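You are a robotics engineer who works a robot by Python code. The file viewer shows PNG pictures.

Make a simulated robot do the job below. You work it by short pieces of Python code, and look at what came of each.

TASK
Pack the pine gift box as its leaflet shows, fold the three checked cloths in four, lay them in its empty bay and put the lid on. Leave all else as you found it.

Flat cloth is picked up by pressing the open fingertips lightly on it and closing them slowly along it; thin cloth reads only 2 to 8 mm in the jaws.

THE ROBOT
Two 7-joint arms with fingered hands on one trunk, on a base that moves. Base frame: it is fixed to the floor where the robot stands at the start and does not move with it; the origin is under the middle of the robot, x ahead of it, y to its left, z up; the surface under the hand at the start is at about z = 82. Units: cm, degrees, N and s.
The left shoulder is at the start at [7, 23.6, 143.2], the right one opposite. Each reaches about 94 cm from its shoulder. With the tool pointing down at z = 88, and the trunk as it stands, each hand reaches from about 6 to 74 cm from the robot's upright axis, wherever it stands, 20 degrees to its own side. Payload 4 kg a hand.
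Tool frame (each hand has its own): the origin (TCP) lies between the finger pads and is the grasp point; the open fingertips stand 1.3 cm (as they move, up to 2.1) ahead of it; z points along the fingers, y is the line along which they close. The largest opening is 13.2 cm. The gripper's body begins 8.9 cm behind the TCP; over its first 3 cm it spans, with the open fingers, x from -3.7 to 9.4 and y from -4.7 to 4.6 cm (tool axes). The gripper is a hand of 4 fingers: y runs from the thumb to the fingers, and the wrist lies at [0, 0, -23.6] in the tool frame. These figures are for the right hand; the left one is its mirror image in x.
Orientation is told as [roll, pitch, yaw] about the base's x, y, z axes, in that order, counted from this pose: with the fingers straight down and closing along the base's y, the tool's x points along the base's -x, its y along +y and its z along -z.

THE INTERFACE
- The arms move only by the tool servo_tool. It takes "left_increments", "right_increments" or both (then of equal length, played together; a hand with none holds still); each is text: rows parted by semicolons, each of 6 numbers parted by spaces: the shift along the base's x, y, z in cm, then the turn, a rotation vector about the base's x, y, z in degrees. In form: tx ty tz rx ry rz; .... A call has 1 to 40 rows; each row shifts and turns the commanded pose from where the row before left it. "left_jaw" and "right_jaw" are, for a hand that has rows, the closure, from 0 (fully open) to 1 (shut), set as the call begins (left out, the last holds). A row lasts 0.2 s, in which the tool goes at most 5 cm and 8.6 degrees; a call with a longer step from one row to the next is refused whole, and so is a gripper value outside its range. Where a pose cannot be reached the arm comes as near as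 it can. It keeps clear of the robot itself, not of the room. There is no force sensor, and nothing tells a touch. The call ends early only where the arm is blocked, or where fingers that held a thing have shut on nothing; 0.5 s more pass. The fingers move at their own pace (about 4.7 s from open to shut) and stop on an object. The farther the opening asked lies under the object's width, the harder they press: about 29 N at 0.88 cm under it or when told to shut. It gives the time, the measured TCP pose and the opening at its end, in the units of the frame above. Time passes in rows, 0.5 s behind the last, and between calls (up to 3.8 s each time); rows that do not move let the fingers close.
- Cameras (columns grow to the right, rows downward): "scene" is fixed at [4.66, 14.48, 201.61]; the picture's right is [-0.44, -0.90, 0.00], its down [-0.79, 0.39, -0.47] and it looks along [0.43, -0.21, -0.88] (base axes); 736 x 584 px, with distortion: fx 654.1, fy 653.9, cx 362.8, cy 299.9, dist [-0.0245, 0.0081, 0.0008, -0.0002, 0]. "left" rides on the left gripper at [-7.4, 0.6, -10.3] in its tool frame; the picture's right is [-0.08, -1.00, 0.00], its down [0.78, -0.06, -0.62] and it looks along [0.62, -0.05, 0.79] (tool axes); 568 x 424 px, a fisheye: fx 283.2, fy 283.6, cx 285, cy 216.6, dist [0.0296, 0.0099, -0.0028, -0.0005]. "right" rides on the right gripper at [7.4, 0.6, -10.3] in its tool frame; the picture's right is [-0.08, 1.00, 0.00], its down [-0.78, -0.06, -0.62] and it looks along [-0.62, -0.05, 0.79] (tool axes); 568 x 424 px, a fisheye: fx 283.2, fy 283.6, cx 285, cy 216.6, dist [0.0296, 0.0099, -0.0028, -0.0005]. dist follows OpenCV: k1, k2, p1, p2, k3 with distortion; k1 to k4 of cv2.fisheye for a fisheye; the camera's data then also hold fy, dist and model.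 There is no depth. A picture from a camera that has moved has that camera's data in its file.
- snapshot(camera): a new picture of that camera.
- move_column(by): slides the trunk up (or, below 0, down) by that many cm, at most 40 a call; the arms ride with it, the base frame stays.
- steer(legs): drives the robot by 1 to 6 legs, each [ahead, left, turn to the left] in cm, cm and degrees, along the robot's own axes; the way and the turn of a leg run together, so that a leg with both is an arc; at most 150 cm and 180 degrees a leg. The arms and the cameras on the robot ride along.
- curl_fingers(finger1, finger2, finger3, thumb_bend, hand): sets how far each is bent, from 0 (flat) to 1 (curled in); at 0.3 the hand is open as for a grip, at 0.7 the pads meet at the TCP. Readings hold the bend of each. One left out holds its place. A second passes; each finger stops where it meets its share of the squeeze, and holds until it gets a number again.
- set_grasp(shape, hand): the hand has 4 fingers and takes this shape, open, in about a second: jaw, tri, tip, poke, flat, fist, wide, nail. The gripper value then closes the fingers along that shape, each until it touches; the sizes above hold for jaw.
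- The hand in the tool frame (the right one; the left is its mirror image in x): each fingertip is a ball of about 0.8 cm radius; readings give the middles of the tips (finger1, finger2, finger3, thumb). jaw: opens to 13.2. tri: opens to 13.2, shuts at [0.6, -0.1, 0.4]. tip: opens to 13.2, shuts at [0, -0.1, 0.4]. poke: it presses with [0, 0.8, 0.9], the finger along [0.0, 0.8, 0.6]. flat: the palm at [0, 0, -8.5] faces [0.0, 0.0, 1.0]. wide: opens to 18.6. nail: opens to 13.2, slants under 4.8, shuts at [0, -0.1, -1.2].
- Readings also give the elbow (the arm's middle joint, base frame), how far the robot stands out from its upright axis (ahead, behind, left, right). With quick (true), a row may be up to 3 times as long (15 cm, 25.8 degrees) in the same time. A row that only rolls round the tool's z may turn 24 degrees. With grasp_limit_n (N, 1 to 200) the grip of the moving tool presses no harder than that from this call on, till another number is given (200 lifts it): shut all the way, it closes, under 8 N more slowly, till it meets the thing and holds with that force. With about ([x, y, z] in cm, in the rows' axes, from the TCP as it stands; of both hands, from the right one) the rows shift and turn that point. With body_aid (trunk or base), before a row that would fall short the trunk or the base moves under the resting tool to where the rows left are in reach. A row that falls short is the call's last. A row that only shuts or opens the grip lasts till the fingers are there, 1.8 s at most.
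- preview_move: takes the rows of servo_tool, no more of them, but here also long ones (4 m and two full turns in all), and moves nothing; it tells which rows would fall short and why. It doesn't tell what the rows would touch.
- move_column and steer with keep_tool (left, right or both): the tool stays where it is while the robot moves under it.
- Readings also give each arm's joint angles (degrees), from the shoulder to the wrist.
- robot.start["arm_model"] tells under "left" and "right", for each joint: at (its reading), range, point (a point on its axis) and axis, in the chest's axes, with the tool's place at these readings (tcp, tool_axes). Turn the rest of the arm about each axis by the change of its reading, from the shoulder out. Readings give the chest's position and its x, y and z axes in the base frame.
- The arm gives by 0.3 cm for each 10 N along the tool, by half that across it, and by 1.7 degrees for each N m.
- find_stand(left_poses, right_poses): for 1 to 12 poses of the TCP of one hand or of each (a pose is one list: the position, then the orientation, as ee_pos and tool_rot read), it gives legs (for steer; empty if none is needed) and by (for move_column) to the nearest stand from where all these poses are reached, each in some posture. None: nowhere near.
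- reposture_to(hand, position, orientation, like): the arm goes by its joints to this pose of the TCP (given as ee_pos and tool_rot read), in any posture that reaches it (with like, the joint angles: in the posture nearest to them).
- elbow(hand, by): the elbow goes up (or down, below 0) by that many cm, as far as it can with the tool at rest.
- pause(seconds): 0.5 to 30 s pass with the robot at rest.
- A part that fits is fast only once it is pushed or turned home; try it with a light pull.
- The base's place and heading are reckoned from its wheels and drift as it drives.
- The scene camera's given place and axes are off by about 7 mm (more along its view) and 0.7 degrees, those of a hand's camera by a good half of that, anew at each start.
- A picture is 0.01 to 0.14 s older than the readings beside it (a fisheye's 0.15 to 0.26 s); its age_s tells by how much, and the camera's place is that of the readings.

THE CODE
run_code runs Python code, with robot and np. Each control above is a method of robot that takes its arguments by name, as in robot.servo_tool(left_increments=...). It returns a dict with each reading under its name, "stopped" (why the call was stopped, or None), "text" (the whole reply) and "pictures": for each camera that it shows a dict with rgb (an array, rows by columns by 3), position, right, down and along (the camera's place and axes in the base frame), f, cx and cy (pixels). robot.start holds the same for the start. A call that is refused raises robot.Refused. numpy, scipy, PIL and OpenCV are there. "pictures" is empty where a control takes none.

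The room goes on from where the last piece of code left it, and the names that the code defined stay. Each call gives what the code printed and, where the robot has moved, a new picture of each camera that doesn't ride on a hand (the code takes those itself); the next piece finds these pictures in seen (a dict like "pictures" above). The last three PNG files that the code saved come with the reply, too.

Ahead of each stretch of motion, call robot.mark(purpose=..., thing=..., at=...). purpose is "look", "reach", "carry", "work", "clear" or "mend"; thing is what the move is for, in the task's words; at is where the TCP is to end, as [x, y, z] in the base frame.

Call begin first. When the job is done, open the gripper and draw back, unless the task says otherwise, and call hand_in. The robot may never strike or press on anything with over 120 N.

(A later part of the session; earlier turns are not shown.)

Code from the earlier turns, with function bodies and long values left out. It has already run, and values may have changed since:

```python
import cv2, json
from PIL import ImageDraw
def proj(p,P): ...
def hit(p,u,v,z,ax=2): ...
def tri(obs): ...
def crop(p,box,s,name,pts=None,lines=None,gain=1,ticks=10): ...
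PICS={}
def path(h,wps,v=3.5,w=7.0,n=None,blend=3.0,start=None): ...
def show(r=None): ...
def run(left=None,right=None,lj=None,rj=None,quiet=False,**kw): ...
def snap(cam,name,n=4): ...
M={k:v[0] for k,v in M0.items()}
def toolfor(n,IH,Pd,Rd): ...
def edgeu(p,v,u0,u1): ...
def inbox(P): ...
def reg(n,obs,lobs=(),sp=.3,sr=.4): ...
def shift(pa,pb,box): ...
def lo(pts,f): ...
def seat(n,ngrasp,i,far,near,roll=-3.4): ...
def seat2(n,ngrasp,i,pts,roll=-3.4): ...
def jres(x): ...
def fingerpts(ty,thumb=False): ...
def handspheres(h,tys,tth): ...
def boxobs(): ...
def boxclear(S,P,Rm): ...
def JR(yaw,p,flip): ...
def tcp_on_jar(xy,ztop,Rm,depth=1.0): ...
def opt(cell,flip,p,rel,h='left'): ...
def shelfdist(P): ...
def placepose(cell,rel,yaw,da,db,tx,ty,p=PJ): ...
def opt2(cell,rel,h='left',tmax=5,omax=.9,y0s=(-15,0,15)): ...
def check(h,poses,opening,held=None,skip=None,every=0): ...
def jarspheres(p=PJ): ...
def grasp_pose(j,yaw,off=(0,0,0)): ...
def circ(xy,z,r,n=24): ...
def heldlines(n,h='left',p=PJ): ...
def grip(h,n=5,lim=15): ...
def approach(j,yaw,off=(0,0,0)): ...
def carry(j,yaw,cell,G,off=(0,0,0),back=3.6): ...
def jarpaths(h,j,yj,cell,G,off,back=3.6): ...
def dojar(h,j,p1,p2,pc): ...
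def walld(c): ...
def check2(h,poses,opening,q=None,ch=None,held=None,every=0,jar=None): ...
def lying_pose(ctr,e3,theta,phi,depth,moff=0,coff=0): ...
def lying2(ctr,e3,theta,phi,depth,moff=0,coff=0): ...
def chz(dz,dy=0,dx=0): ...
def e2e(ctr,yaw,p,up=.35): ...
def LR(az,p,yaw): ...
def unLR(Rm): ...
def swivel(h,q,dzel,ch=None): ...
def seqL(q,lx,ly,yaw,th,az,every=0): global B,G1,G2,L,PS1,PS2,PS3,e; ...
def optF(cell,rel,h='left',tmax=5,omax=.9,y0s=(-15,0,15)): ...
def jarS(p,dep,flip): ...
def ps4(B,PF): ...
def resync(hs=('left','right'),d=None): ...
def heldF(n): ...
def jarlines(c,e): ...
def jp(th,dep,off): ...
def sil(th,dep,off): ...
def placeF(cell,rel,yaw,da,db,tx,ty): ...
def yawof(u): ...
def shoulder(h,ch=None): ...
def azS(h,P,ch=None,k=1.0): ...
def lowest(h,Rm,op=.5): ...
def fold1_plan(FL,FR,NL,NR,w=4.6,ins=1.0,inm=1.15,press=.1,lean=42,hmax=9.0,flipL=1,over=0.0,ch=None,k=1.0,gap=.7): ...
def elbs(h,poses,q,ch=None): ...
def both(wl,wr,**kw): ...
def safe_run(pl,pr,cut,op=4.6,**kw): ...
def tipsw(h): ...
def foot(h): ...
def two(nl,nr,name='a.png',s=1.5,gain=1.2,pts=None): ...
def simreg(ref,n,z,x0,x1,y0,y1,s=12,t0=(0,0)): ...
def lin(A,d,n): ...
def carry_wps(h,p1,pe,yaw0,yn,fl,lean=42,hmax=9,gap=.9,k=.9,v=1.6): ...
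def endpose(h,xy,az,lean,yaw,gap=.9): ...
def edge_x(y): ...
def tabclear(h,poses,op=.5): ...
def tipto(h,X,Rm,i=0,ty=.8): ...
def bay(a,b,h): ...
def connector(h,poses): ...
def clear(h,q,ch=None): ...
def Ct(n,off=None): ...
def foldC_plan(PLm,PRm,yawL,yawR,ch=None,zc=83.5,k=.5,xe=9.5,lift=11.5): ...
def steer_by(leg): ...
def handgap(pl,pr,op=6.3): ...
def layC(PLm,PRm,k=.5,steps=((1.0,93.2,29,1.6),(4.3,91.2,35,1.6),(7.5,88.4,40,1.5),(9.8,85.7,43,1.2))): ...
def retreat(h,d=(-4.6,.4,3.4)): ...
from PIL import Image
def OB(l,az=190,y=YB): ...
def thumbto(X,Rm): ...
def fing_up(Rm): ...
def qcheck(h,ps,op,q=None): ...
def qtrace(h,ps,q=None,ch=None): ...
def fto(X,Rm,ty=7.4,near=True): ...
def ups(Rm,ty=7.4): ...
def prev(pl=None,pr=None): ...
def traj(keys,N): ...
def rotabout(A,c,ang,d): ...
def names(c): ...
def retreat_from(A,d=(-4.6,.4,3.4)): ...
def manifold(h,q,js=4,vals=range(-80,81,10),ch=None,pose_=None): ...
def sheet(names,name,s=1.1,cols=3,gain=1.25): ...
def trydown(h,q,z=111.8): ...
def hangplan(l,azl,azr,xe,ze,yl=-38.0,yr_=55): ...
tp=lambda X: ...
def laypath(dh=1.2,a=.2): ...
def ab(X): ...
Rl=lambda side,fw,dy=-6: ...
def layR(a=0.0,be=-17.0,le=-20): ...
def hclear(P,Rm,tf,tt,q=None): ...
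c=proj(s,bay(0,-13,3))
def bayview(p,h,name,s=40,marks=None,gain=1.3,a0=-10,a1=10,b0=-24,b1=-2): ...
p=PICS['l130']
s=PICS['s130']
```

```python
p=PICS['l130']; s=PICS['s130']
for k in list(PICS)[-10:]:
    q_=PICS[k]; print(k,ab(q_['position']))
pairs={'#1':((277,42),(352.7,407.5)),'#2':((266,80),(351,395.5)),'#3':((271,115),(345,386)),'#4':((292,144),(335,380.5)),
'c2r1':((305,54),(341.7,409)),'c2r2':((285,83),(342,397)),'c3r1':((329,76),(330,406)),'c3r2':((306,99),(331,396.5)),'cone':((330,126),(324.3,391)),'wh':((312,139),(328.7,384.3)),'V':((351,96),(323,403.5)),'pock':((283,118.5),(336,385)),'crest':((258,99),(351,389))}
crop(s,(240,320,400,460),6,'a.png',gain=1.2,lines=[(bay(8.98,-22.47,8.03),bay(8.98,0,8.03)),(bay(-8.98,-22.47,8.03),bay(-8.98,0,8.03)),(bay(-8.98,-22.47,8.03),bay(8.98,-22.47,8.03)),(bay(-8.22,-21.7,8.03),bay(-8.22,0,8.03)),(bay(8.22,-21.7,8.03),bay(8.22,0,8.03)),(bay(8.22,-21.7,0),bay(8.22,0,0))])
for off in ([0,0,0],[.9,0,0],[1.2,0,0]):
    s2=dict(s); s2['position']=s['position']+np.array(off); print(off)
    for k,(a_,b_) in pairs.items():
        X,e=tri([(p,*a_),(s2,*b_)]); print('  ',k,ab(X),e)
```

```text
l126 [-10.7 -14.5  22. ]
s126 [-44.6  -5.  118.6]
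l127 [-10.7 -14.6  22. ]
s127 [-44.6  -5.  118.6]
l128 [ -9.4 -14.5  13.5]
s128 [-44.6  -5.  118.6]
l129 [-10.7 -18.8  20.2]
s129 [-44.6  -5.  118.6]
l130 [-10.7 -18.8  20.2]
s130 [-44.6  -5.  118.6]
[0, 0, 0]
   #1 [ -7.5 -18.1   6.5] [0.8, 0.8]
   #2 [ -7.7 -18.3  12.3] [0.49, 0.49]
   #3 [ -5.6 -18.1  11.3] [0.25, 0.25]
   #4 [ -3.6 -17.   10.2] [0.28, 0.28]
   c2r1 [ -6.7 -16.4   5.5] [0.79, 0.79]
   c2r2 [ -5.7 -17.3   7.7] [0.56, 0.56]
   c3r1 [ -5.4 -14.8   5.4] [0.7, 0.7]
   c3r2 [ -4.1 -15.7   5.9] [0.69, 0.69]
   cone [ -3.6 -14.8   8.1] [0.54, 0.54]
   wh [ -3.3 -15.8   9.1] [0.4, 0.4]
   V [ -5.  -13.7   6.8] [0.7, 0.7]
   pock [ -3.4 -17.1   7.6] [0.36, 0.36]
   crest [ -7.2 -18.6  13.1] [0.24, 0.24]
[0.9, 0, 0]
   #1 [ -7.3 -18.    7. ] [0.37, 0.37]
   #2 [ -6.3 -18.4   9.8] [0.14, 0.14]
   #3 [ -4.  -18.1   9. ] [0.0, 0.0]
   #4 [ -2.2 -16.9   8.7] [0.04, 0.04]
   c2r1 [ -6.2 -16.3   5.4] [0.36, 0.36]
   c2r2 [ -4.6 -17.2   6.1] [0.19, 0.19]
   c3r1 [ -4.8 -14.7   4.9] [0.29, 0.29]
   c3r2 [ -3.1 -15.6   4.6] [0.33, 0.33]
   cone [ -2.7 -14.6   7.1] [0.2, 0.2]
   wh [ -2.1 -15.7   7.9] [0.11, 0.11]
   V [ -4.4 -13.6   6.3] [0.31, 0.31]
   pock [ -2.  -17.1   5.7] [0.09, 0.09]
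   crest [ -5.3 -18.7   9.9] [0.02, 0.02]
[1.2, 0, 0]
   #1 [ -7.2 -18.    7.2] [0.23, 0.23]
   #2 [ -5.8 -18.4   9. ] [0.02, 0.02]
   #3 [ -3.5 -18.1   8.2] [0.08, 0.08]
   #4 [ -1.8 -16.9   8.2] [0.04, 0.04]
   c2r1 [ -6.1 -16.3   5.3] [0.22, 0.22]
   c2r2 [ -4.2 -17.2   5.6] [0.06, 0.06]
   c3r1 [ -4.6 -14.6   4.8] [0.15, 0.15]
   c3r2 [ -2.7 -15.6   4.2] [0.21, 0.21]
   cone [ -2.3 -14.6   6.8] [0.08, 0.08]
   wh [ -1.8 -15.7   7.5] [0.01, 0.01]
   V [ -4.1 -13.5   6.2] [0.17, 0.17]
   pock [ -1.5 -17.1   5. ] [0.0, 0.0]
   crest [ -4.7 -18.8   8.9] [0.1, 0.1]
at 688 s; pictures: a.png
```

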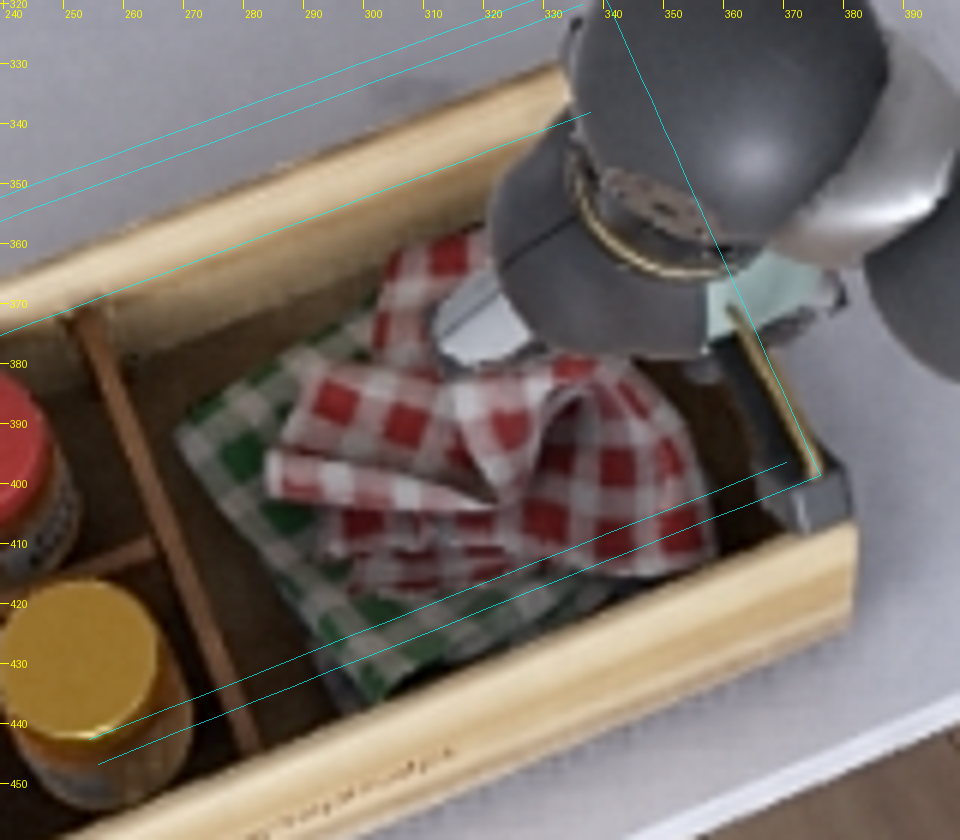

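```python
p=PICS['l130']; s=PICS['s130']
Xc=hit(s,381.7,406.5,bay(0,0,8.03)[2]); print(np.array(bay(-8.98,-22.47,8.03))-Xc)
for off in ([1.6,0,0],[1.85,0,0],[1.85,.2,0]):
    s2=dict(s); s2['position']=s['position']+np.array(off); print(off)
    for k,(a_,b_) in pairs.items():
        X,e=tri([(p,*a_),(s2,*b_)]); print('  ',k,ab(X),e)
s2=dict(s); s2['position']=s['position']+np.array([1.8,0,0])
crop(s2,(240,320,400,460),6,'a.png',gain=1.2,lines=[(bay(8.98,-22.47,8.03),bay(8.98,0,8.03)),(bay(-8.98,-22.47,8.03),bay(-8.98,0,8.03)),(bay(-8.98,-22.47,8.03),bay(8.98,-22.47,8.03)),(bay(-8.22,-21.7,8.03),bay(-8.22,0,8.03)),(bay(8.22,-21.7,8.03),bay(8.22,0,8.03)),(bay(8.22,-21.7,0),bay(8.22,0,0))])
crop(PICS['l128'],(130,0,470,260),3,'b.png',gain=1.3,ticks=20)
```

```text
[1.71 0.22 0.  ]
[1.6, 0, 0]
   #1 [ -7.  -18.    7.5] [0.04, 0.04]
   #2 [ -5.2 -18.4   7.9] [0.14, 0.14]
   #3 [ -2.8 -18.1   7.2] [0.19, 0.19]
   #4 [ -1.2 -16.8   7.5] [0.15, 0.15]
   c2r1 [ -5.8 -16.3   5.3] [0.03, 0.03]
   c2r2 [ -3.7 -17.2   4.9] [0.1, 0.1]
   c3r1 [ -4.3 -14.6   4.6] [0.04, 0.04]
   c3r2 [ -2.3 -15.5   3.6] [0.05, 0.05]
   cone [ -1.9 -14.5   6.4] [0.07, 0.07]
   wh [ -1.3 -15.6   7. ] [0.12, 0.12]
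   V [ -3.8 -13.5   6. ] [0.01, 0.01]
   pock [ -0.9 -17.1   4.1] [0.12, 0.12]
   crest [ -3.9 -18.8   7.5] [0.22, 0.22]
[1.85, 0, 0]
   #1 [ -7.  -17.9   7.6] [0.08, 0.08]
   #2 [ -4.8 -18.4   7.2] [0.23, 0.23]
   #3 [ -2.4 -18.1   6.5] [0.26, 0.26]
   #4 [ -0.9 -16.8   7.1] [0.21, 0.21]
   c2r1 [ -5.7 -16.3   5.2] [0.09, 0.09]
   c2r2 [ -3.4 -17.2   4.4] [0.21, 0.21]
   c3r1 [ -4.1 -14.6   4.4] [0.15, 0.15]
   c3r2 [ -2.  -15.5   3.3] [0.05, 0.05]
   cone [ -1.7 -14.5   6.1] [0.16, 0.16]
   wh [ -1.  -15.6   6.6] [0.2, 0.2]
   V [ -3.7 -13.5   5.8] [0.12, 0.12]
   pock [ -0.5 -17.1   3.6] [0.2, 0.2]
   crest [ -3.4 -18.9   6.6] [0.29, 0.29]
[1.85, 0.2, 0]
   #1 [ -6.7 -17.9   6.6] [0.1, 0.1]
   #2 [ -4.4 -18.4   6.3] [0.18, 0.18]
   #3 [ -2.2 -18.    6.1] [0.19, 0.19]
   #4 [ -0.7 -16.7   6.8] [0.14, 0.14]
   c2r1 [ -5.5 -16.2   4.5] [0.09, 0.09]
   c2r2 [ -3.1 -17.1   3.7] [0.16, 0.16]
   c3r1 [ -4.  -14.4   3.9] [0.13, 0.13]
   c3r2 [ -1.8 -15.4   2.7] [0.0, 0.0]
   cone [ -1.5 -14.3   5.8] [0.11, 0.11]
   wh [ -0.8 -15.4   6.3] [0.13, 0.13]
   V [ -3.5 -13.3   5.4] [0.09, 0.09]
   pock [ -0.3 -17.    3.1] [0.13, 0.13]
   crest [ -3.1 -18.8   6. ] [0.21, 0.21]
at 688 s; pictures: a.png, b.png
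```

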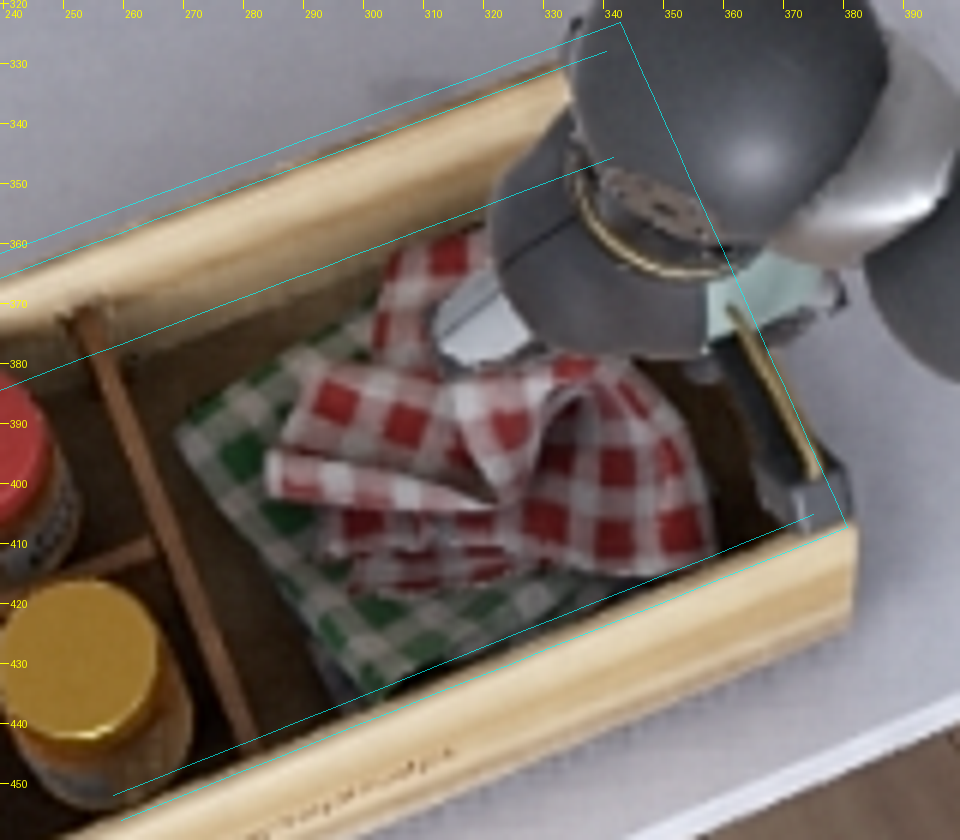

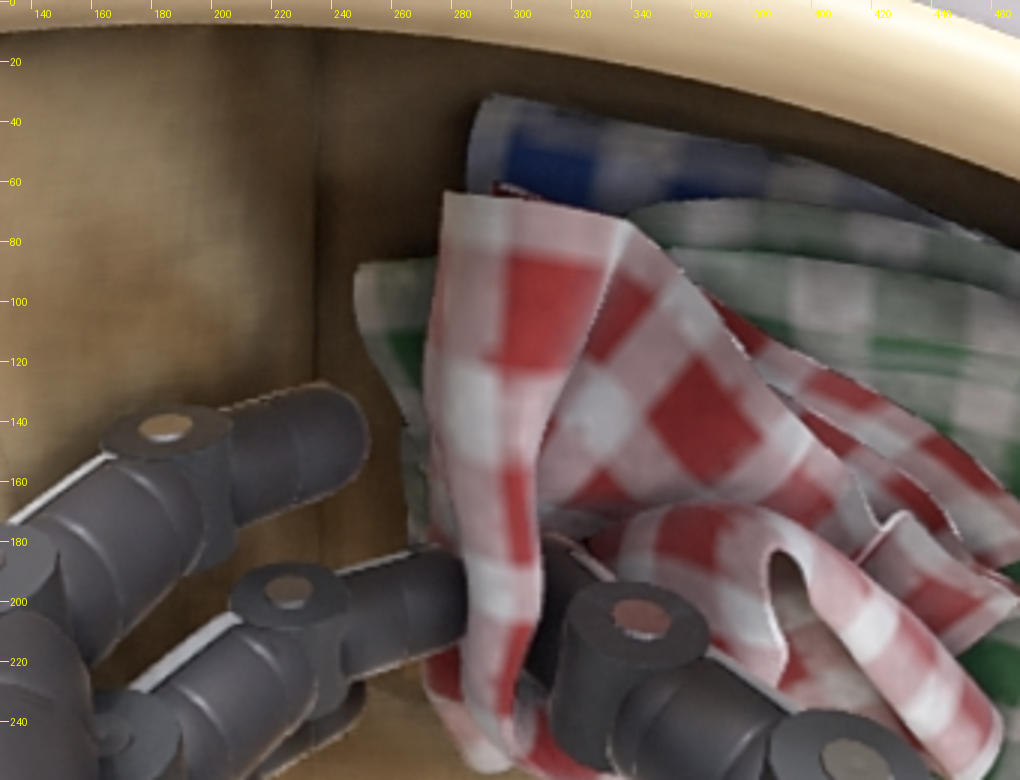

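```python
ks=[k for k in PICS if k[0]=='l' and k[1:].isdigit() and 116<=int(k[1:])<=128]
for k in ks: print(k,ab(PICS[k]['tool'][0]),np.round(PICS[k]['tips'][:,1],1))
def sheet(ks,box,s_,name,cols=3,gain=1.3):
    ims=[]
    for k in ks:
        im=np.clip(255*(PICS[k]['rgb']/255.)**(1/gain),0,255).astype(np.uint8)
        I=Image.fromarray(im).crop(box); I=I.resize((int(I.width*s_),int(I.height*s_)),Image.BICUBIC); ImageDraw.Draw(I).text((4,4),k,fill=(255,255,0)); ims.append(I)
    W_,H_=ims[0].size; rows_=(len(ims)+cols-1)//cols; S_=Image.new('RGB',(W_*cols,H_*rows_))
    for i,I in enumerate(ims): S_.paste(I,((i%cols)*W_,(i//cols)*H_))
    S_.save(name)
sheet(ks[:6],(140,0,480,300),1.4,'a.png'); sheet(ks[6:],(140,0,480,300),1.4,'b.png')
print([k for k in PICS][-45:])
```

```text
l116 [ -0.1 -11.6   8.5] [ 2.4  0.6  2.3 -1.1]
l117 [  1.9 -10.4   6.4] [ 2.4  0.6  2.3 -1.1]
l118 [-1.4 -8.9  3.6] [ 2.4  0.6  2.3 -1.1]
l119 [-1.4 -8.9  3.6] [ 2.4  2.1  2.3 -1.7]
l120 [ 3.9 -9.3  3.8] [ 2.4  2.1  2.3 -1.7]
l121 [ 1.  -8.7  3.9] [ 2.4  2.1  2.3 -1.7]
l122 [-2.4 -9.6  3.6] [ 2.4  0.7  2.3 -1. ]
l123 [ -1.9 -11.8  10.3] [ 2.4  2.   2.3 -1.6]
l124 [-0.4 -8.7  3.7] [ 2.4  2.3  2.3 -2.5]
l125 [-0.4 -8.7  3.7] [ 2.4  0.7  2.3 -1. ]
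l126 [ -1.  -13.3  14.1] [ 2.4  0.7  2.3 -1.1]
l127 [ -1.  -13.3  14.1] [ 2.4  0.7  2.3 -1.1]
l128 [ -0.6 -16.5   4.6] [ 2.4  0.7  2.3 -1.1]
['r106', 'l106', 's106', 'l107', 'l108', 'l109', 's109', 'r109', 'l110', 's110', 'l111', 's111', 'l112', 's112', 'l113', 's113', 'l114', 'l115', 'l116', 's116', 'l117', 's117', 'l118', 's118', 'l119', 'l120', 's120', 'l121', 's121', 'l122', 's122', 'l123', 's123', 'l124', 'l125', 'l126', 's126', 'l127', 's127', 'l128', 's128', 'l129', 's129', 'l130', 's130']
at 688 s; pictures: a.png, b.png
```

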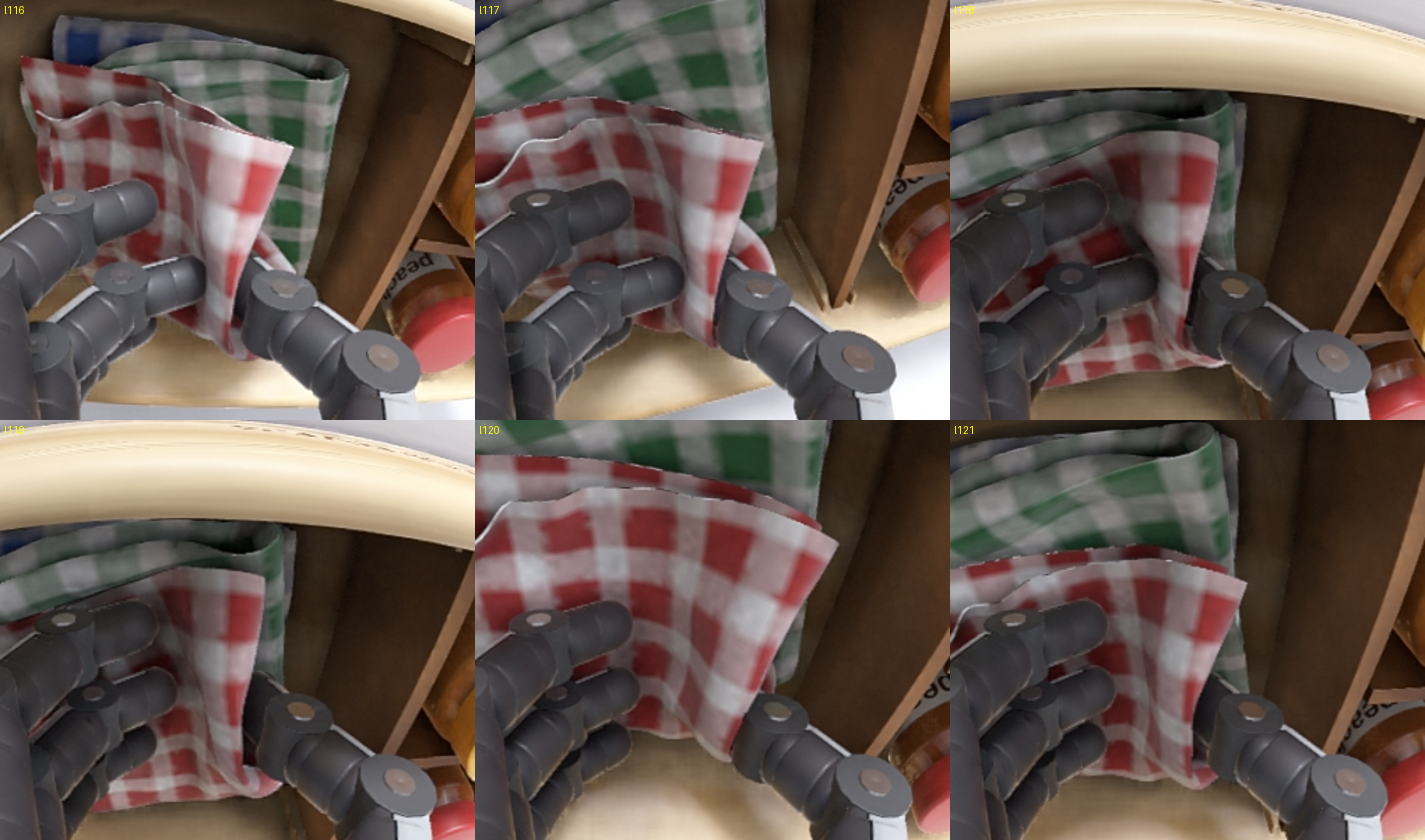

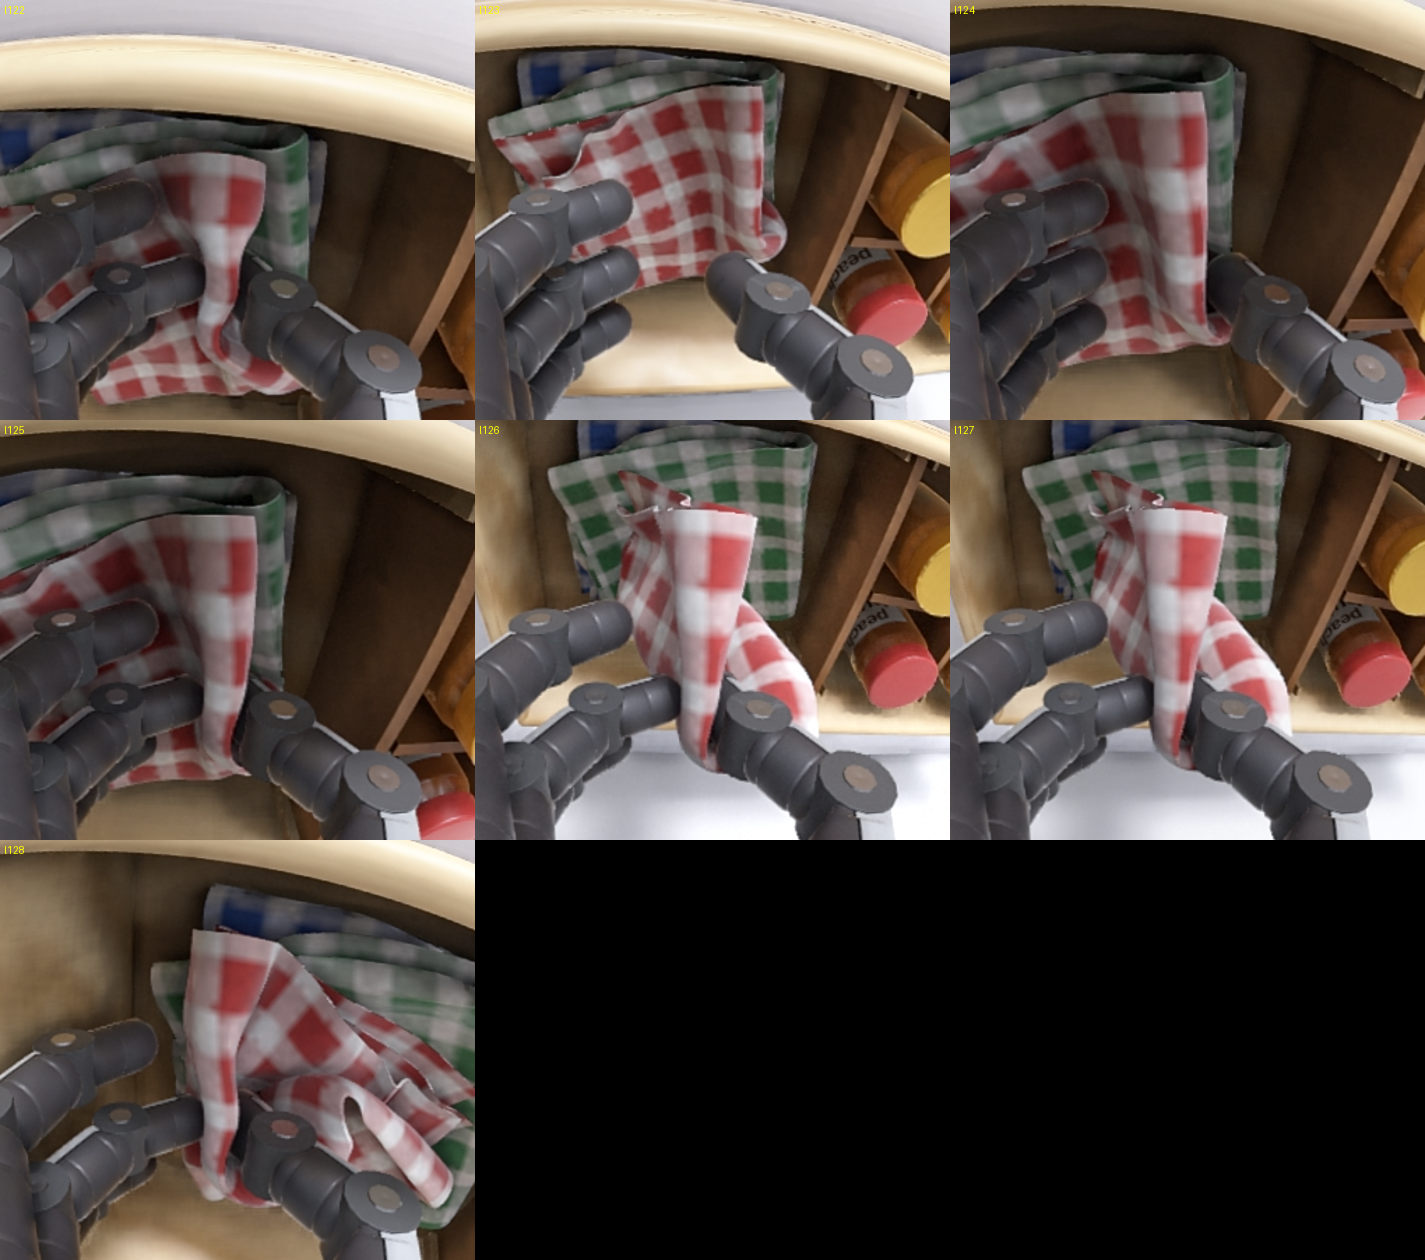

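```python
for k in PICS:
    q_=PICS[k]
    if 'tool' in q_ and k[0]=='l':
        t=q_['tips'][:,1]
        if abs(t[1]-t[3])<2.3: print(k,np.round(q_['tool'][0],1),ab(q_['tool'][0]),np.round(t,1),end=' | ')
```

```text
l4 [ 62.4 -15.7  83.9] [ 14.8 -31.8   0.9] [ 0.1  0.3  0.1 -1.5] | l5 [ 61.3 -15.5  85.8] [ 13.7 -31.7   2.8] [-0.8  0.7 -0.8 -0.9] | l6 [49.8 26.2 93.2] [-0.3  9.3 10.1] [ 0.8  0.8  0.8 -1. ] | l7 [49.8 26.4 87. ] [-0.3  9.5  4. ] [ 0.8  0.8  0.8 -1. ] | l9 [ 45.4 -15.5  89.4] [ -2.2 -32.6   6.3] [-0.8  0.7 -0.8 -0.8] | l10 [ 40.8 -15.   85.8] [ -6.8 -32.3   2.8] [-0.8  0.7 -0.8 -0.8] | l11 [ 41.8 -14.9  87.4] [ -5.8 -32.2   4.3] [-0.8  0.7 -0.8 -0.8] | l12 [49.1 13.1 93.2] [-0.2 -3.8 10.1] [ 0.8  0.8  0.8 -1. ] | l18 [ 46.8 -20.8  83.7] [ -0.5 -37.7   0.7] [-0.5  1.  -0.  -0.8] | l19 [ 45.  -20.4  90.2] [ -2.4 -37.5   7.2] [ 1.5  1.6  1.5 -0.2] | l20 [ 44.9 -20.5 101.2] [ -2.4 -37.5  18.2] [ 1.5  1.6  1.5 -0.2] | l21 [50.8 10.6 93. ] [ 1.6 -6.2 10. ] [ 1.5  1.6  1.5 -0. ] | l22 [50.6  1.  85.6] [  2.  -15.8   2.6] [ 1.5  1.6  1.5 -0. ] | l30 [ 49.9 -39.9  83.6] [  3.7 -56.6   0.6] [ 0.7  0.8  0.8 -0.8] | l31 [ 50.1 -39.8  95.1] [  3.9 -56.5  12. ] [ 0.7  0.7  1.1 -1. ] | l32 [ 40.1 -38.7  85.7] [ -6.2 -56.    2.7] [ 0.7  0.7  1.1 -1.1] | l35 [50.4  4.5 84.7] [  1.6 -12.3   1.7] [ 0.6  1.2  0.6 -0.9] | l36 [47.9  2.7 94.7] [ -0.7 -14.3  11.7] [ 0.6  0.8  0.5 -1.2] | l37 [ 43.9 -16.9  85. ] [ -3.6 -34.    2. ] [ 0.6  0.8  0.5 -1.2] | l51 [ 42.5 -48.3  83.7] [ -3.2 -65.4   0.6] [ 0.1  0.8  0.3 -1.1] | l52 [ 42.8 -46.5  97.2] [ -3.  -63.6  14.1] [-0.   0.6  0.3 -1.2] | l53 [ 46.9  -0.4 102.3] [ -1.6 -17.4  19.3] [-0.   0.6  0.3 -1.2] | l54 [49.   6.8 85.7] [  0.1 -10.1   2.7] [-0.   0.6  0.3 -1.2] | l63 [ 49.5 -48.1  83.6] [  3.7 -64.8   0.6] [ 0.6  0.8  1.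  -0.9] | l64 [ 49.6 -48.2  95.1] [  3.9 -64.9  12.1] [ 0.7  0.6  1.1 -1.1] | l65 [ 39.5 -47.5  85.7] [ -6.2 -64.8   2.7] [ 0.7  0.6  1.1 -1.1] | l66 [ 44.3 -65.4  85.7] [ -0.4 -82.4   2.7] [ 0.7  0.6  1.1 -1.1] | l68 [ 39.6 -46.   85.8] [ -6.2 -63.3   2.7] [ 0.7  0.6  1.1 -1.1] | l76 [ 42.1 -55.4  83.7] [ -3.2 -72.6   0.6] [ 0.6  0.8  0.8 -1. ] | l77 [ 42.9 -35.   99.3] [ -3.5 -52.1  16.3] [ 0.7  0.8  0.8 -1.1] | l78 [48.6  6.9 96. ] [ -0.3 -10.   13. ] [ 0.7  0.8  0.8 -1.1] | l79 [49.1  7.5 86.8] [ 0.2 -9.4  3.7] [ 0.7  0.8  0.8 -1.1] | l95 [ 37.8 -45.2  83.6] [ -8.1 -62.7   0.6] [ 0.7  1.   1.1 -0.8] | l96 [ 34.5 -39.1  97.8] [-11.8 -56.7  14.8] [ 0.7  0.7  1.1 -1. ] | l97 [ 18.9 -39.3  97.8] [-27.3 -57.8  14.8] [ 0.7  0.7  1.1 -1. ] | l98 [ 18.9 -39.3  97.8] [-27.3 -57.8  14.8] [ 0.7  0.7  1.1 -1. ] | l99 [ 43.  -37.9  89.7] [ -3.3 -55.    6.6] [ 0.7  0.7  1.1 -1. ] | l100 [ 53.8 -38.5  91.8] [  7.5 -55.    8.8] [ 0.7  0.7  1.1 -1. ] | l101 [ 39.7 -38.3  86.4] [ -6.6 -55.7   3.4] [ 0.7  0.7  1.1 -1. ] | l102 [ 38.1 -38.4  83.7] [ -8.1 -55.9   0.7] [ 0.7  0.7  1.1 -1. ] | l103 [ 38.1 -38.4  83.7] [ -8.1 -55.9   0.7] [ 0.7  0.7  1.1 -1. ] | l104 [ 38.1 -38.4  83.7] [ -8.1 -55.9   0.6] [ 0.7  0.7  1.1 -1. ] | l105 [ 38.1 -38.4  83.7] [ -8.2 -55.9   0.6] [ 0.7  0.7  1.1 -1. ] | l108 [ 41.8 -46.4  83.6] [ -4.  -63.6   0.6] [ 0.5  0.8  0.6 -1.1] | l109 [ 45.6  -7.7 102.5] [ -2.4 -24.7  19.5] [ 0.7  0.7  0.8 -1.2] | l110 [ 45.6  -7.7 102.6] [ -2.5 -24.8  19.5] [ 0.7  0.7  0.8 -1.2] | l111 [49.   7.8 88.1] [ 0.1 -9.1  5. ] [ 0.7  0.7  0.8 -1.2] | l115 [48.6  8.2 86.6] [-0.3 -8.6  3.6] [ 2.4  0.7  2.3 -1.1] | l116 [48.8  5.3 91.5] [ -0.1 -11.6   8.5] [ 2.4  0.6  2.3 -1.1] | l117 [50.8  6.4 89.4] [  1.9 -10.4   6.4] [ 2.4  0.6  2.3 -1.1] | l118 [47.6  8.  86.7] [-1.4 -8.9  3.6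] [ 2.4  0.6  2.3 -1.1] | l122 [46.5  7.4 86.7] [-2.4 -9.6  3.6] [ 2.4  0.7  2.3 -1. ] | l125 [48.6  8.2 86.7] [-0.4 -8.7  3.7] [ 2.4  0.7  2.3 -1. ] | l126 [47.8  3.7 97.1] [ -1.  -13.3  14.1] [ 2.4  0.7  2.3 -1.1] | l127 [47.8  3.7 97.1] [ -1.  -13.3  14.1] [ 2.4  0.7  2.3 -1.1] | l128 [48.   0.5 87.6] [ -0.6 -16.5   4.6] [ 2.4  0.7  2.3 -1.1] |
at 688 s; pictures: none, as the robot has not moved
```

```python
sheet(['l51','l53','l54','l76','l78','l79','l108','l109','l111'],(140,0,480,300),1.3,'a.png')
print([k for k in PICS if k[0] in 'rs' and k[1:].isdigit() and (50<=int(k[1:])<=56 or 75<=int(k[1:])<=80 or 106<=int(k[1:])<=112)])
sheet(['r109'],(0,0,568,424),2,'b.png',cols=1)
```

```text
['s50', 'r50', 'r51', 'r52', 's52', 's53', 's54', 's55', 's56', 'r56', 'r76', 's77', 'r77', 's78', 's79', 's80', 'r106', 's106', 's109', 'r109', 's110', 's111', 's112']
at 688 s; pictures: a.png, b.png
```

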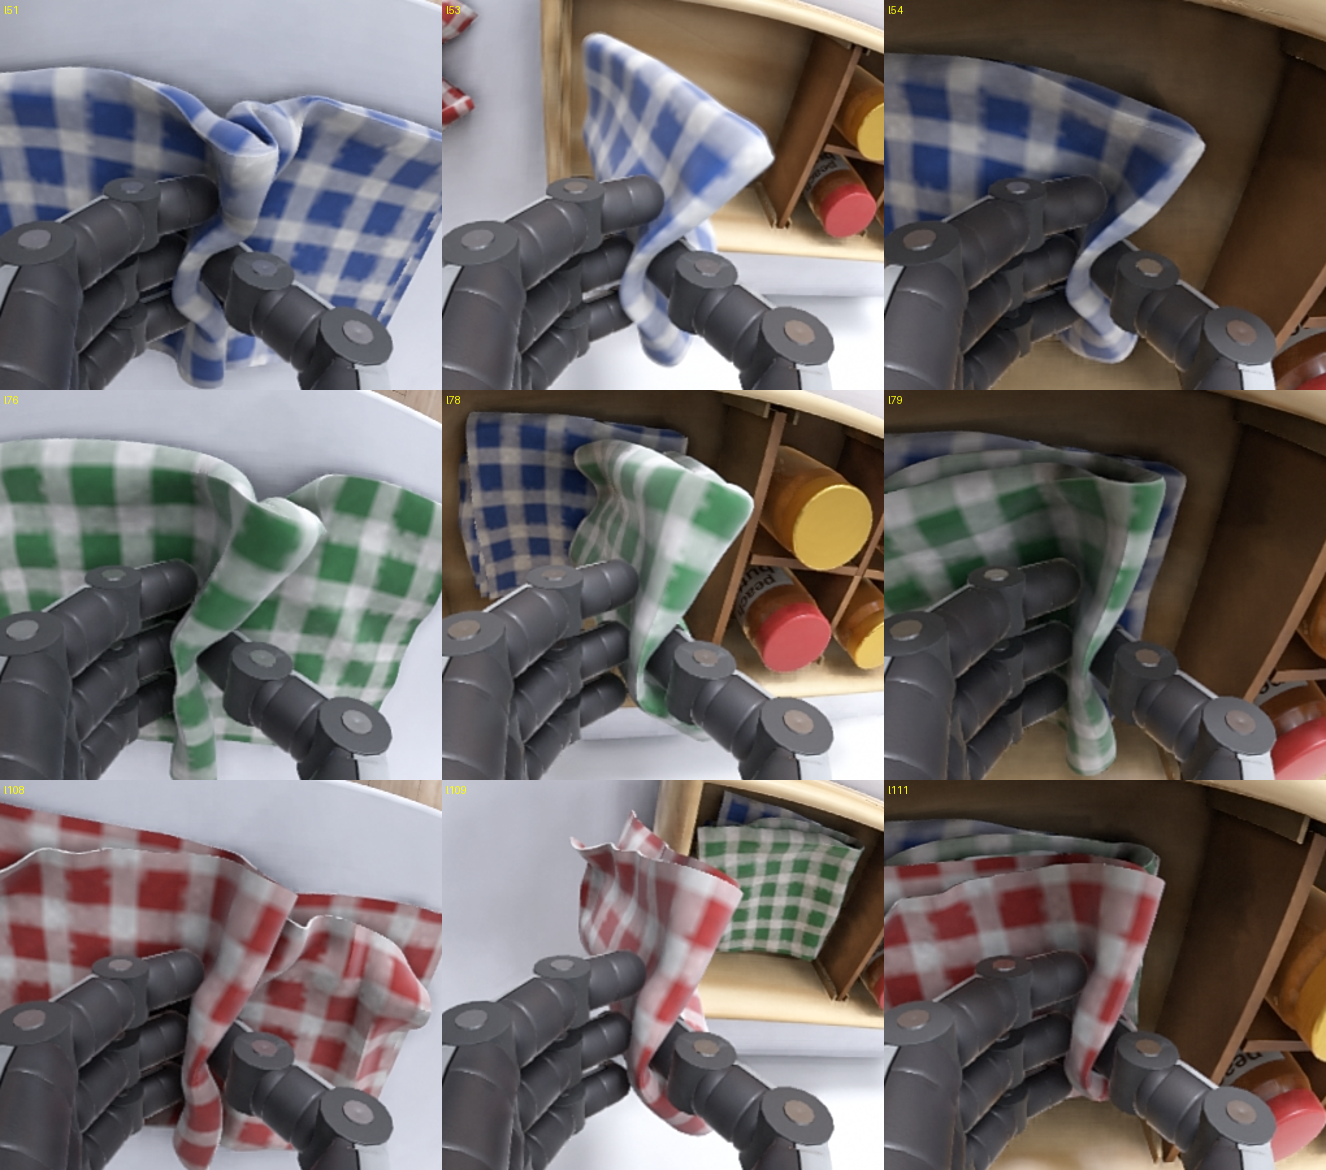

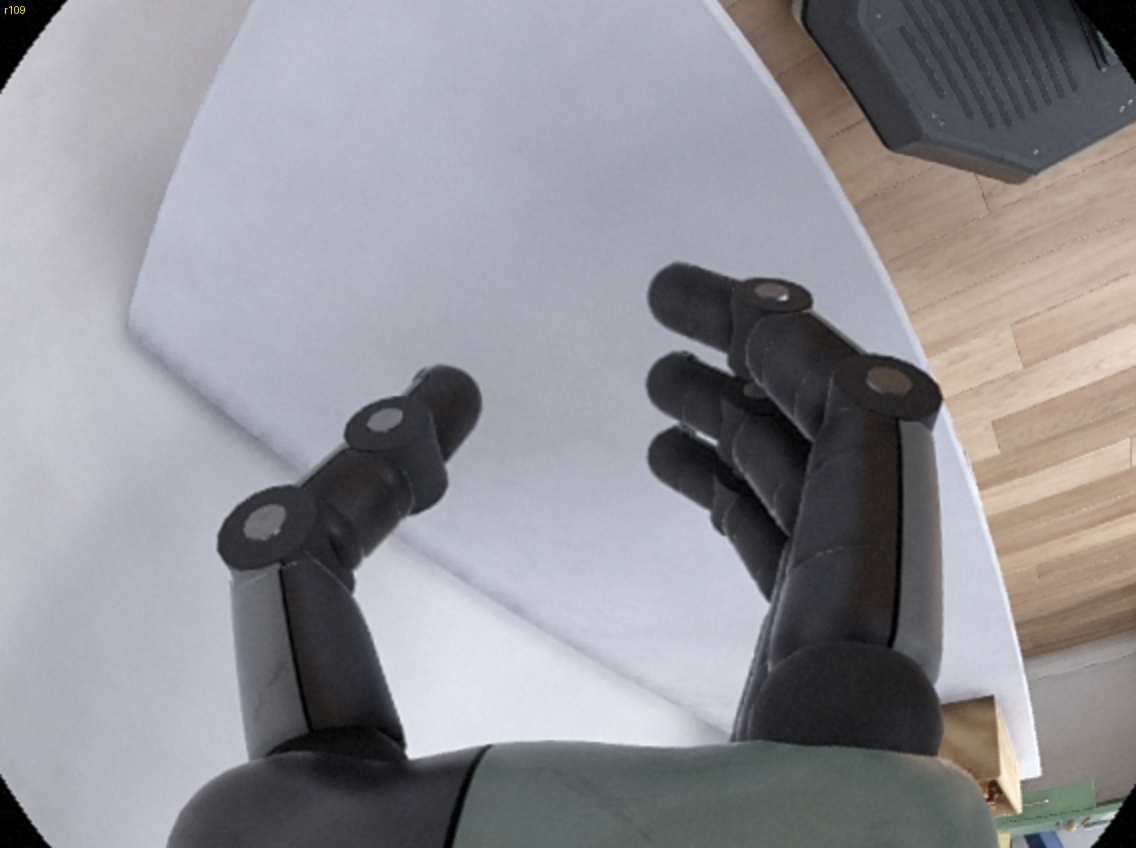

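```python
p=PICS['l130']
for nm,uv in {'#4':(292,144),'#5':(322,155),'C':(344,150),'crest5':(318,162),'crest4':(285,150),'kink':(274,131),'F':(402,148),'tip':(283,182)}.items():
    print(nm,[ab(hit(p,*uv,bay(0,0,h_)[2])).tolist() for h_ in (5,6,7)])
def tcp_for(tipmid,Rm_,ty=0.0): return np.array(tipmid)-Rm_@[0,ty,.45]
Ra=Rl(0,14,55); Pa=np.array(bay(-.3,-14.8,10.3))
ps=path('left',[(Pa,Ra)])
print(len(ps),qtrace('left',ps)[1])
Pg=np.array(bay(.3,-14.8,5)); Rb=Rl(-10,16,-5); Pb=np.array(bay(4,-18,7.2))
ps2=path('left',[(Pa,Ra),(Pg,Ra),(Pg+[0,0,2],Ra),(Pb,Rb)])
print(len(ps2),qtrace('left',ps2)[1], min(hclear(P_,R_,2.4,-1.7) for P_,R_ in ps2), hclear(Pb,Rb,2.4,-1.7))
```

```text
#4 [[0.5, -16.3, 5.0], [-0.3, -16.5, 6.0], [-1.0, -16.6, 7.0]]
#5 [[1.3, -14.1, 5.0], [0.5, -14.4, 6.0], [-0.3, -14.7, 7.0]]
C [[0.8, -12.6, 5.0], [0.0, -13.1, 6.0], [-0.7, -13.5, 7.0]]
crest5 [[2.0, -14.3, 5.0], [1.1, -14.6, 6.0], [0.3, -14.9, 7.0]]
crest4 [[1.0, -16.7, 5.0], [0.2, -16.9, 6.0], [-0.5, -17.0, 7.0]]
kink [[-0.5, -17.6, 5.0], [-1.2, -17.7, 6.0], [-1.9, -17.7, 7.0]]
F [[0.2, -8.3, 5.0], [-0.5, -9.0, 6.0], [-1.2, -9.7, 7.0]]
tip [[4.0, -16.6, 5.0], [3.0, -16.8, 6.0], [2.1, -16.9, 7.0]]
12 {'q2min': -1, 'lim': 21, 'shelf': 5.5, 'ik': np.float64(0.0), 'end': [10, -1, 34, 96, 29, -93, -101]}
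22 {'q2min': -6, 'lim': 17, 'shelf': 3.4, 'ik': np.float64(0.0), 'end': [19, -6, 49, 86, -3, -90, -141]} -0.71 -0.71
at 688 s; pictures: none, as the robot has not moved
```

```python
robot.mark(purpose='mend',thing='red checked cloth',at=[float(v) for v in Pg])
run(left=ps)
p=snap('left','l131'); s=snap('scene','s131')
crop(p,(130,0,470,300),3.2,'a.png',gain=1.3,ticks=20)
bayview(p,4,'b.png',s=44)
print(ab(p['position']))
```

```text
left [48.28  2.41 93.2 ] [10.5, 8.7, -127.0] open 3.5 err [-0.05  0.3  -0.13] 0.8 q [9.5, -0.9, 34.0, 96.6, 27.0, -92.6, -98.8] elb [15.8, -20.37, 111.19]
right [ 38.48 -65.87  92.09] [-13.5, -9.3, 51.0] open 3.98 err [-0.02  0.13  0.09] 0.4 q [-17.4, 6.8, 1.7, 120.9, -61.8, -84.1, -76.1] elb [0.1, -72.9, 111.19]
t 691.1 base [0.38, -44.87, -0.3] chest [0.69, -45.12, 145.09] stopped None
[ -6.3 -21.2  19.2]
at 691 s; pictures: scene, a.png, b.png
```

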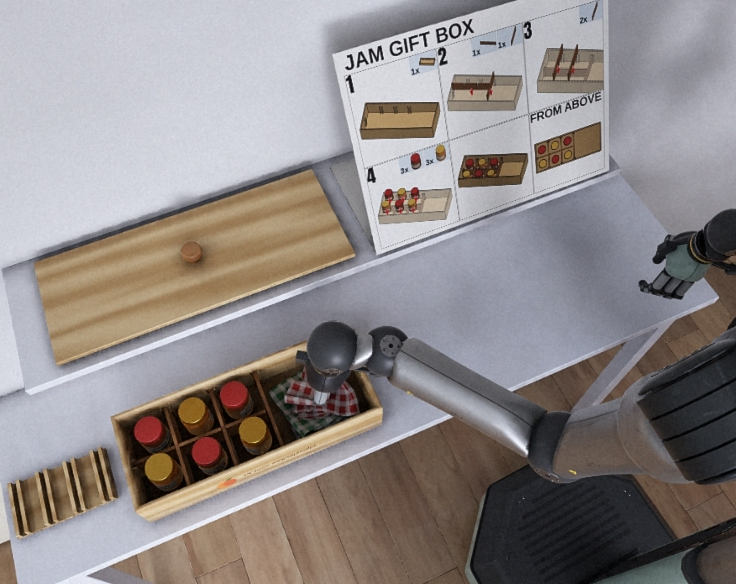

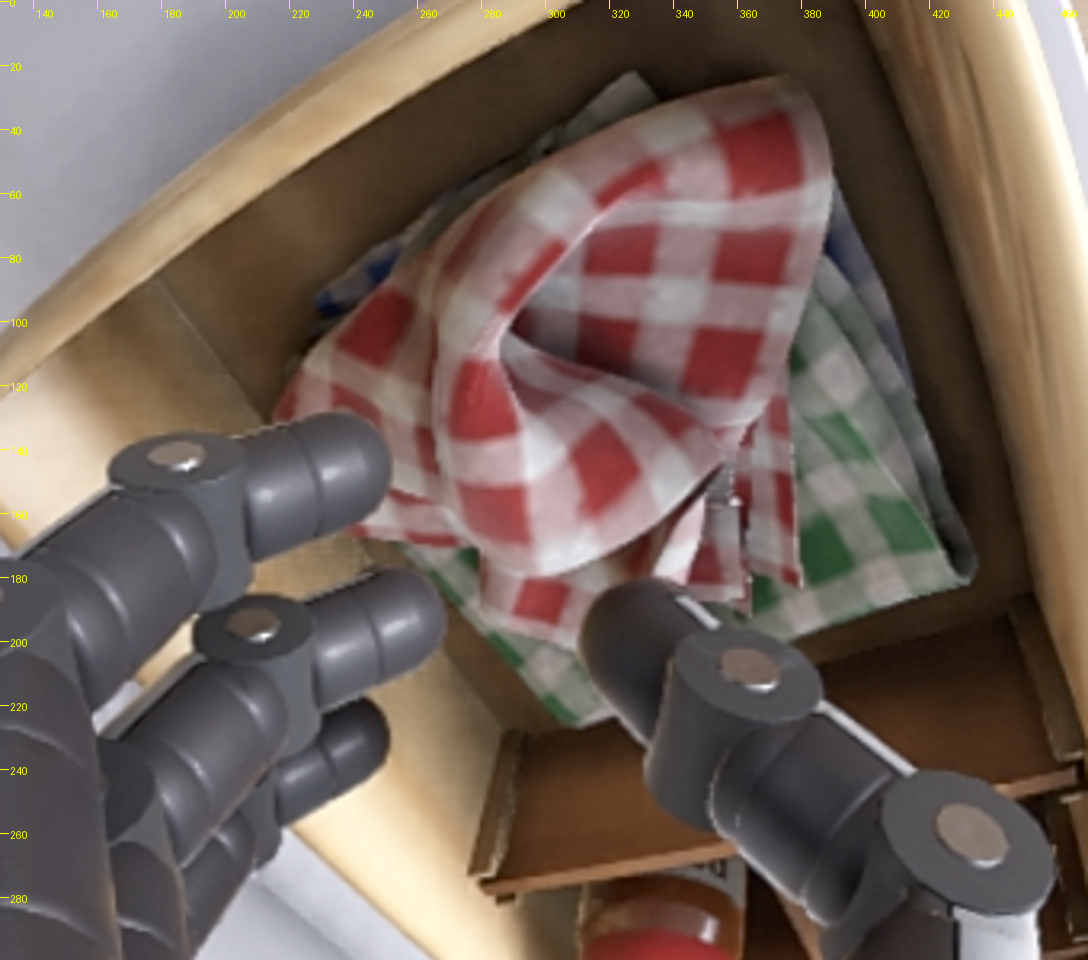

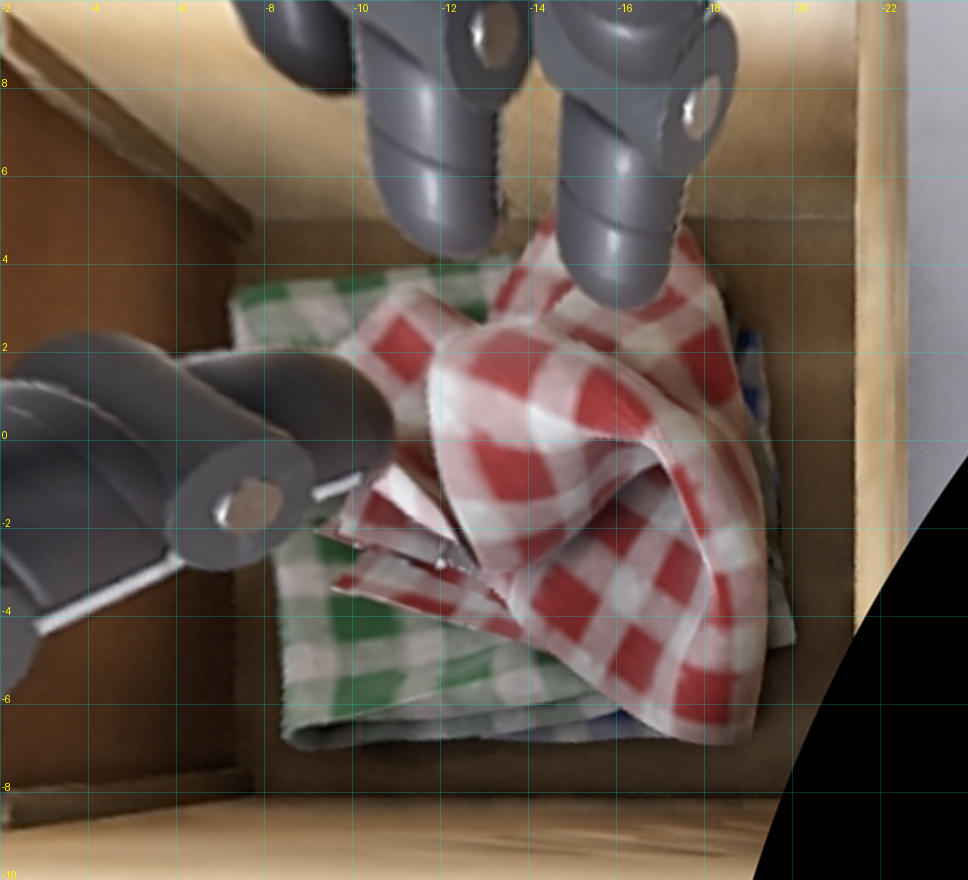

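```python
pA,pB=PICS['l130'],PICS['l131']
pr={'#1':((277,42),(368,47)),'#2':((266,80),(325,56)),'#3':((271,115),(296,85)),'#4':((292,144),(281,124)),'#5':((322,155),(283.5,160)),'C':((344,149),(298,174)),'wh':((312,139),(298,143)),'cone':((330,126),(315,147)),'V':((351,96),(356,143)),
'c2r1':((305,54),(363,79)),'c2r2':((285,83),(323,77)),'c3r1':((329,76),(356,112)),'flapred':((363,151),(298,187)),'botred':((267,146),(247,101)),'cor1':((407,91),(380,183)),'cor2':((406,107),(364,190)),'greenFL':((404,166),(309,227)),'crest':((258,99),(301,61)),'tip':((283,182),(215,130)),'greenNR':((244,53),(328,22))}
for k,(a_,b_) in pr.items():
    X,e=tri([(pA,*a_),(pB,*b_)]); print(k,ab(X),e)
```

```text
#1 [ -5.8 -17.8   3. ] [0.11, 0.11]
#2 [ -3.5 -18.3   3.6] [0.14, 0.14]
#3 [ -1.7 -17.9   4.9] [0.07, 0.07]
#4 [ -0.1 -16.5   5.7] [0.08, 0.08]
#5 [  1.3 -14.1   5. ] [0.0, 0.0]
C [  1.6 -12.2   3.9] [0.03, 0.03]
wh [ -0.4 -15.2   5.7] [0.04, 0.04]
cone [ -0.6 -13.8   4.2] [0.0, 0.0]
V [ -2.9 -12.8   3.8] [0.1, 0.1]
c2r1 [ -4.7 -15.7   1.6] [0.07, 0.07]
c2r2 [ -2.5 -16.9   1.7] [0.08, 0.08]
c3r1 [ -3.4 -14.    2.1] [0.09, 0.09]
flapred [ 3.7 -9.3  1. ] [0.01, 0.01]
botred [  2.5 -17.9   2.5] [0.06, 0.06]
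cor1 [-2.8 -7.6  1.5] [0.07, 0.07]
cor2 [-1.2 -6.9  1. ] [0.12, 0.12]
greenFL [ 5.2 -4.4  0.9] [0.03, 0.03]
crest [ -2.3 -18.7   4. ] [0.1, 0.1]
tip [  6.9 -16.6   1.6] [0.48, 0.48]
greenNR [ -4.2 -19.7   0.7] [0.06, 0.06]
at 691 s; pictures: none, as the robot has not moved
```

```python
Rg=Rl(9,15,56); Pg=tcp_for(bay(1.3,-15.0,3.65),Rg)+np.array([.05,-.28,.13])
print(ab(Pg),[ab(Pg+Rg@np.array(t)).tolist() for t in ([0,2.3,.47],[0,-2.5,.35],[2.3,2.4,.47],[-2.3,2.4,.47])])
ps=path('left',[(Pg-Rg[:,2]*2.5,Rg,2.0),(Pg,Rg,1.0)],blend=2)
print(len(ps),qtrace('left',ps)[1],min(hclear(P_,R_,2.4,-2.5) for P_,R_ in ps))
for side,b_,h_ in ((0,-16.5,7.5),(-6,-17,7.5),(0,-17,8),(0,-17.3,8.5)):
    Rb=Rl(side,16,-4); Pb=np.array(bay(2.6,b_,h_))
    ps2=path('left',[(Pg+[0,0,2],Rg),(Pb,Rb)],start=(Pg,Rg))
    print(side,b_,h_,qtrace('left',ps+ps2)[1],min(hclear(P_,R_,2.4,-1) for P_,R_ in ps2))
```

```text
[  1.3 -15.4   4.2] [[3.2, -16.6, 4.0], [-0.7, -13.8, 3.6], [4.5, -14.9, 4.7], [2.1, -18.5, 3.4]]
7 {'q2min': -4, 'lim': 19, 'shelf': 5.9, 'ik': np.float64(0.0), 'end': [8, -4, 30, 89, 27, -75, -96]} -0.09
0 -16.5 7.5 {'q2min': -4, 'lim': 19, 'shelf': 4.3, 'ik': np.float64(0.0), 'end': [11, -4, 40, 91, -6, -85, -132]} 0.11
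-6 -17 7.5 {'q2min': -6, 'lim': 17, 'shelf': 4.5, 'ik': np.float64(0.0), 'end': [16, -6, 48, 89, -8, -89, -135]} -0.04
0 -17 8 {'q2min': -4, 'lim': 19, 'shelf': 4.2, 'ik': np.float64(0.0), 'end': [11, -4, 39, 93, -5, -86, -132]} -0.09
0 -17.3 8.5 {'q2min': -4, 'lim': 19, 'shelf': 4.1, 'ik': np.float64(0.0), 'end': [10, -4, 39, 94, -4, -87, -132]} -0.22
at 691 s; pictures: none, as the robot has not moved
```

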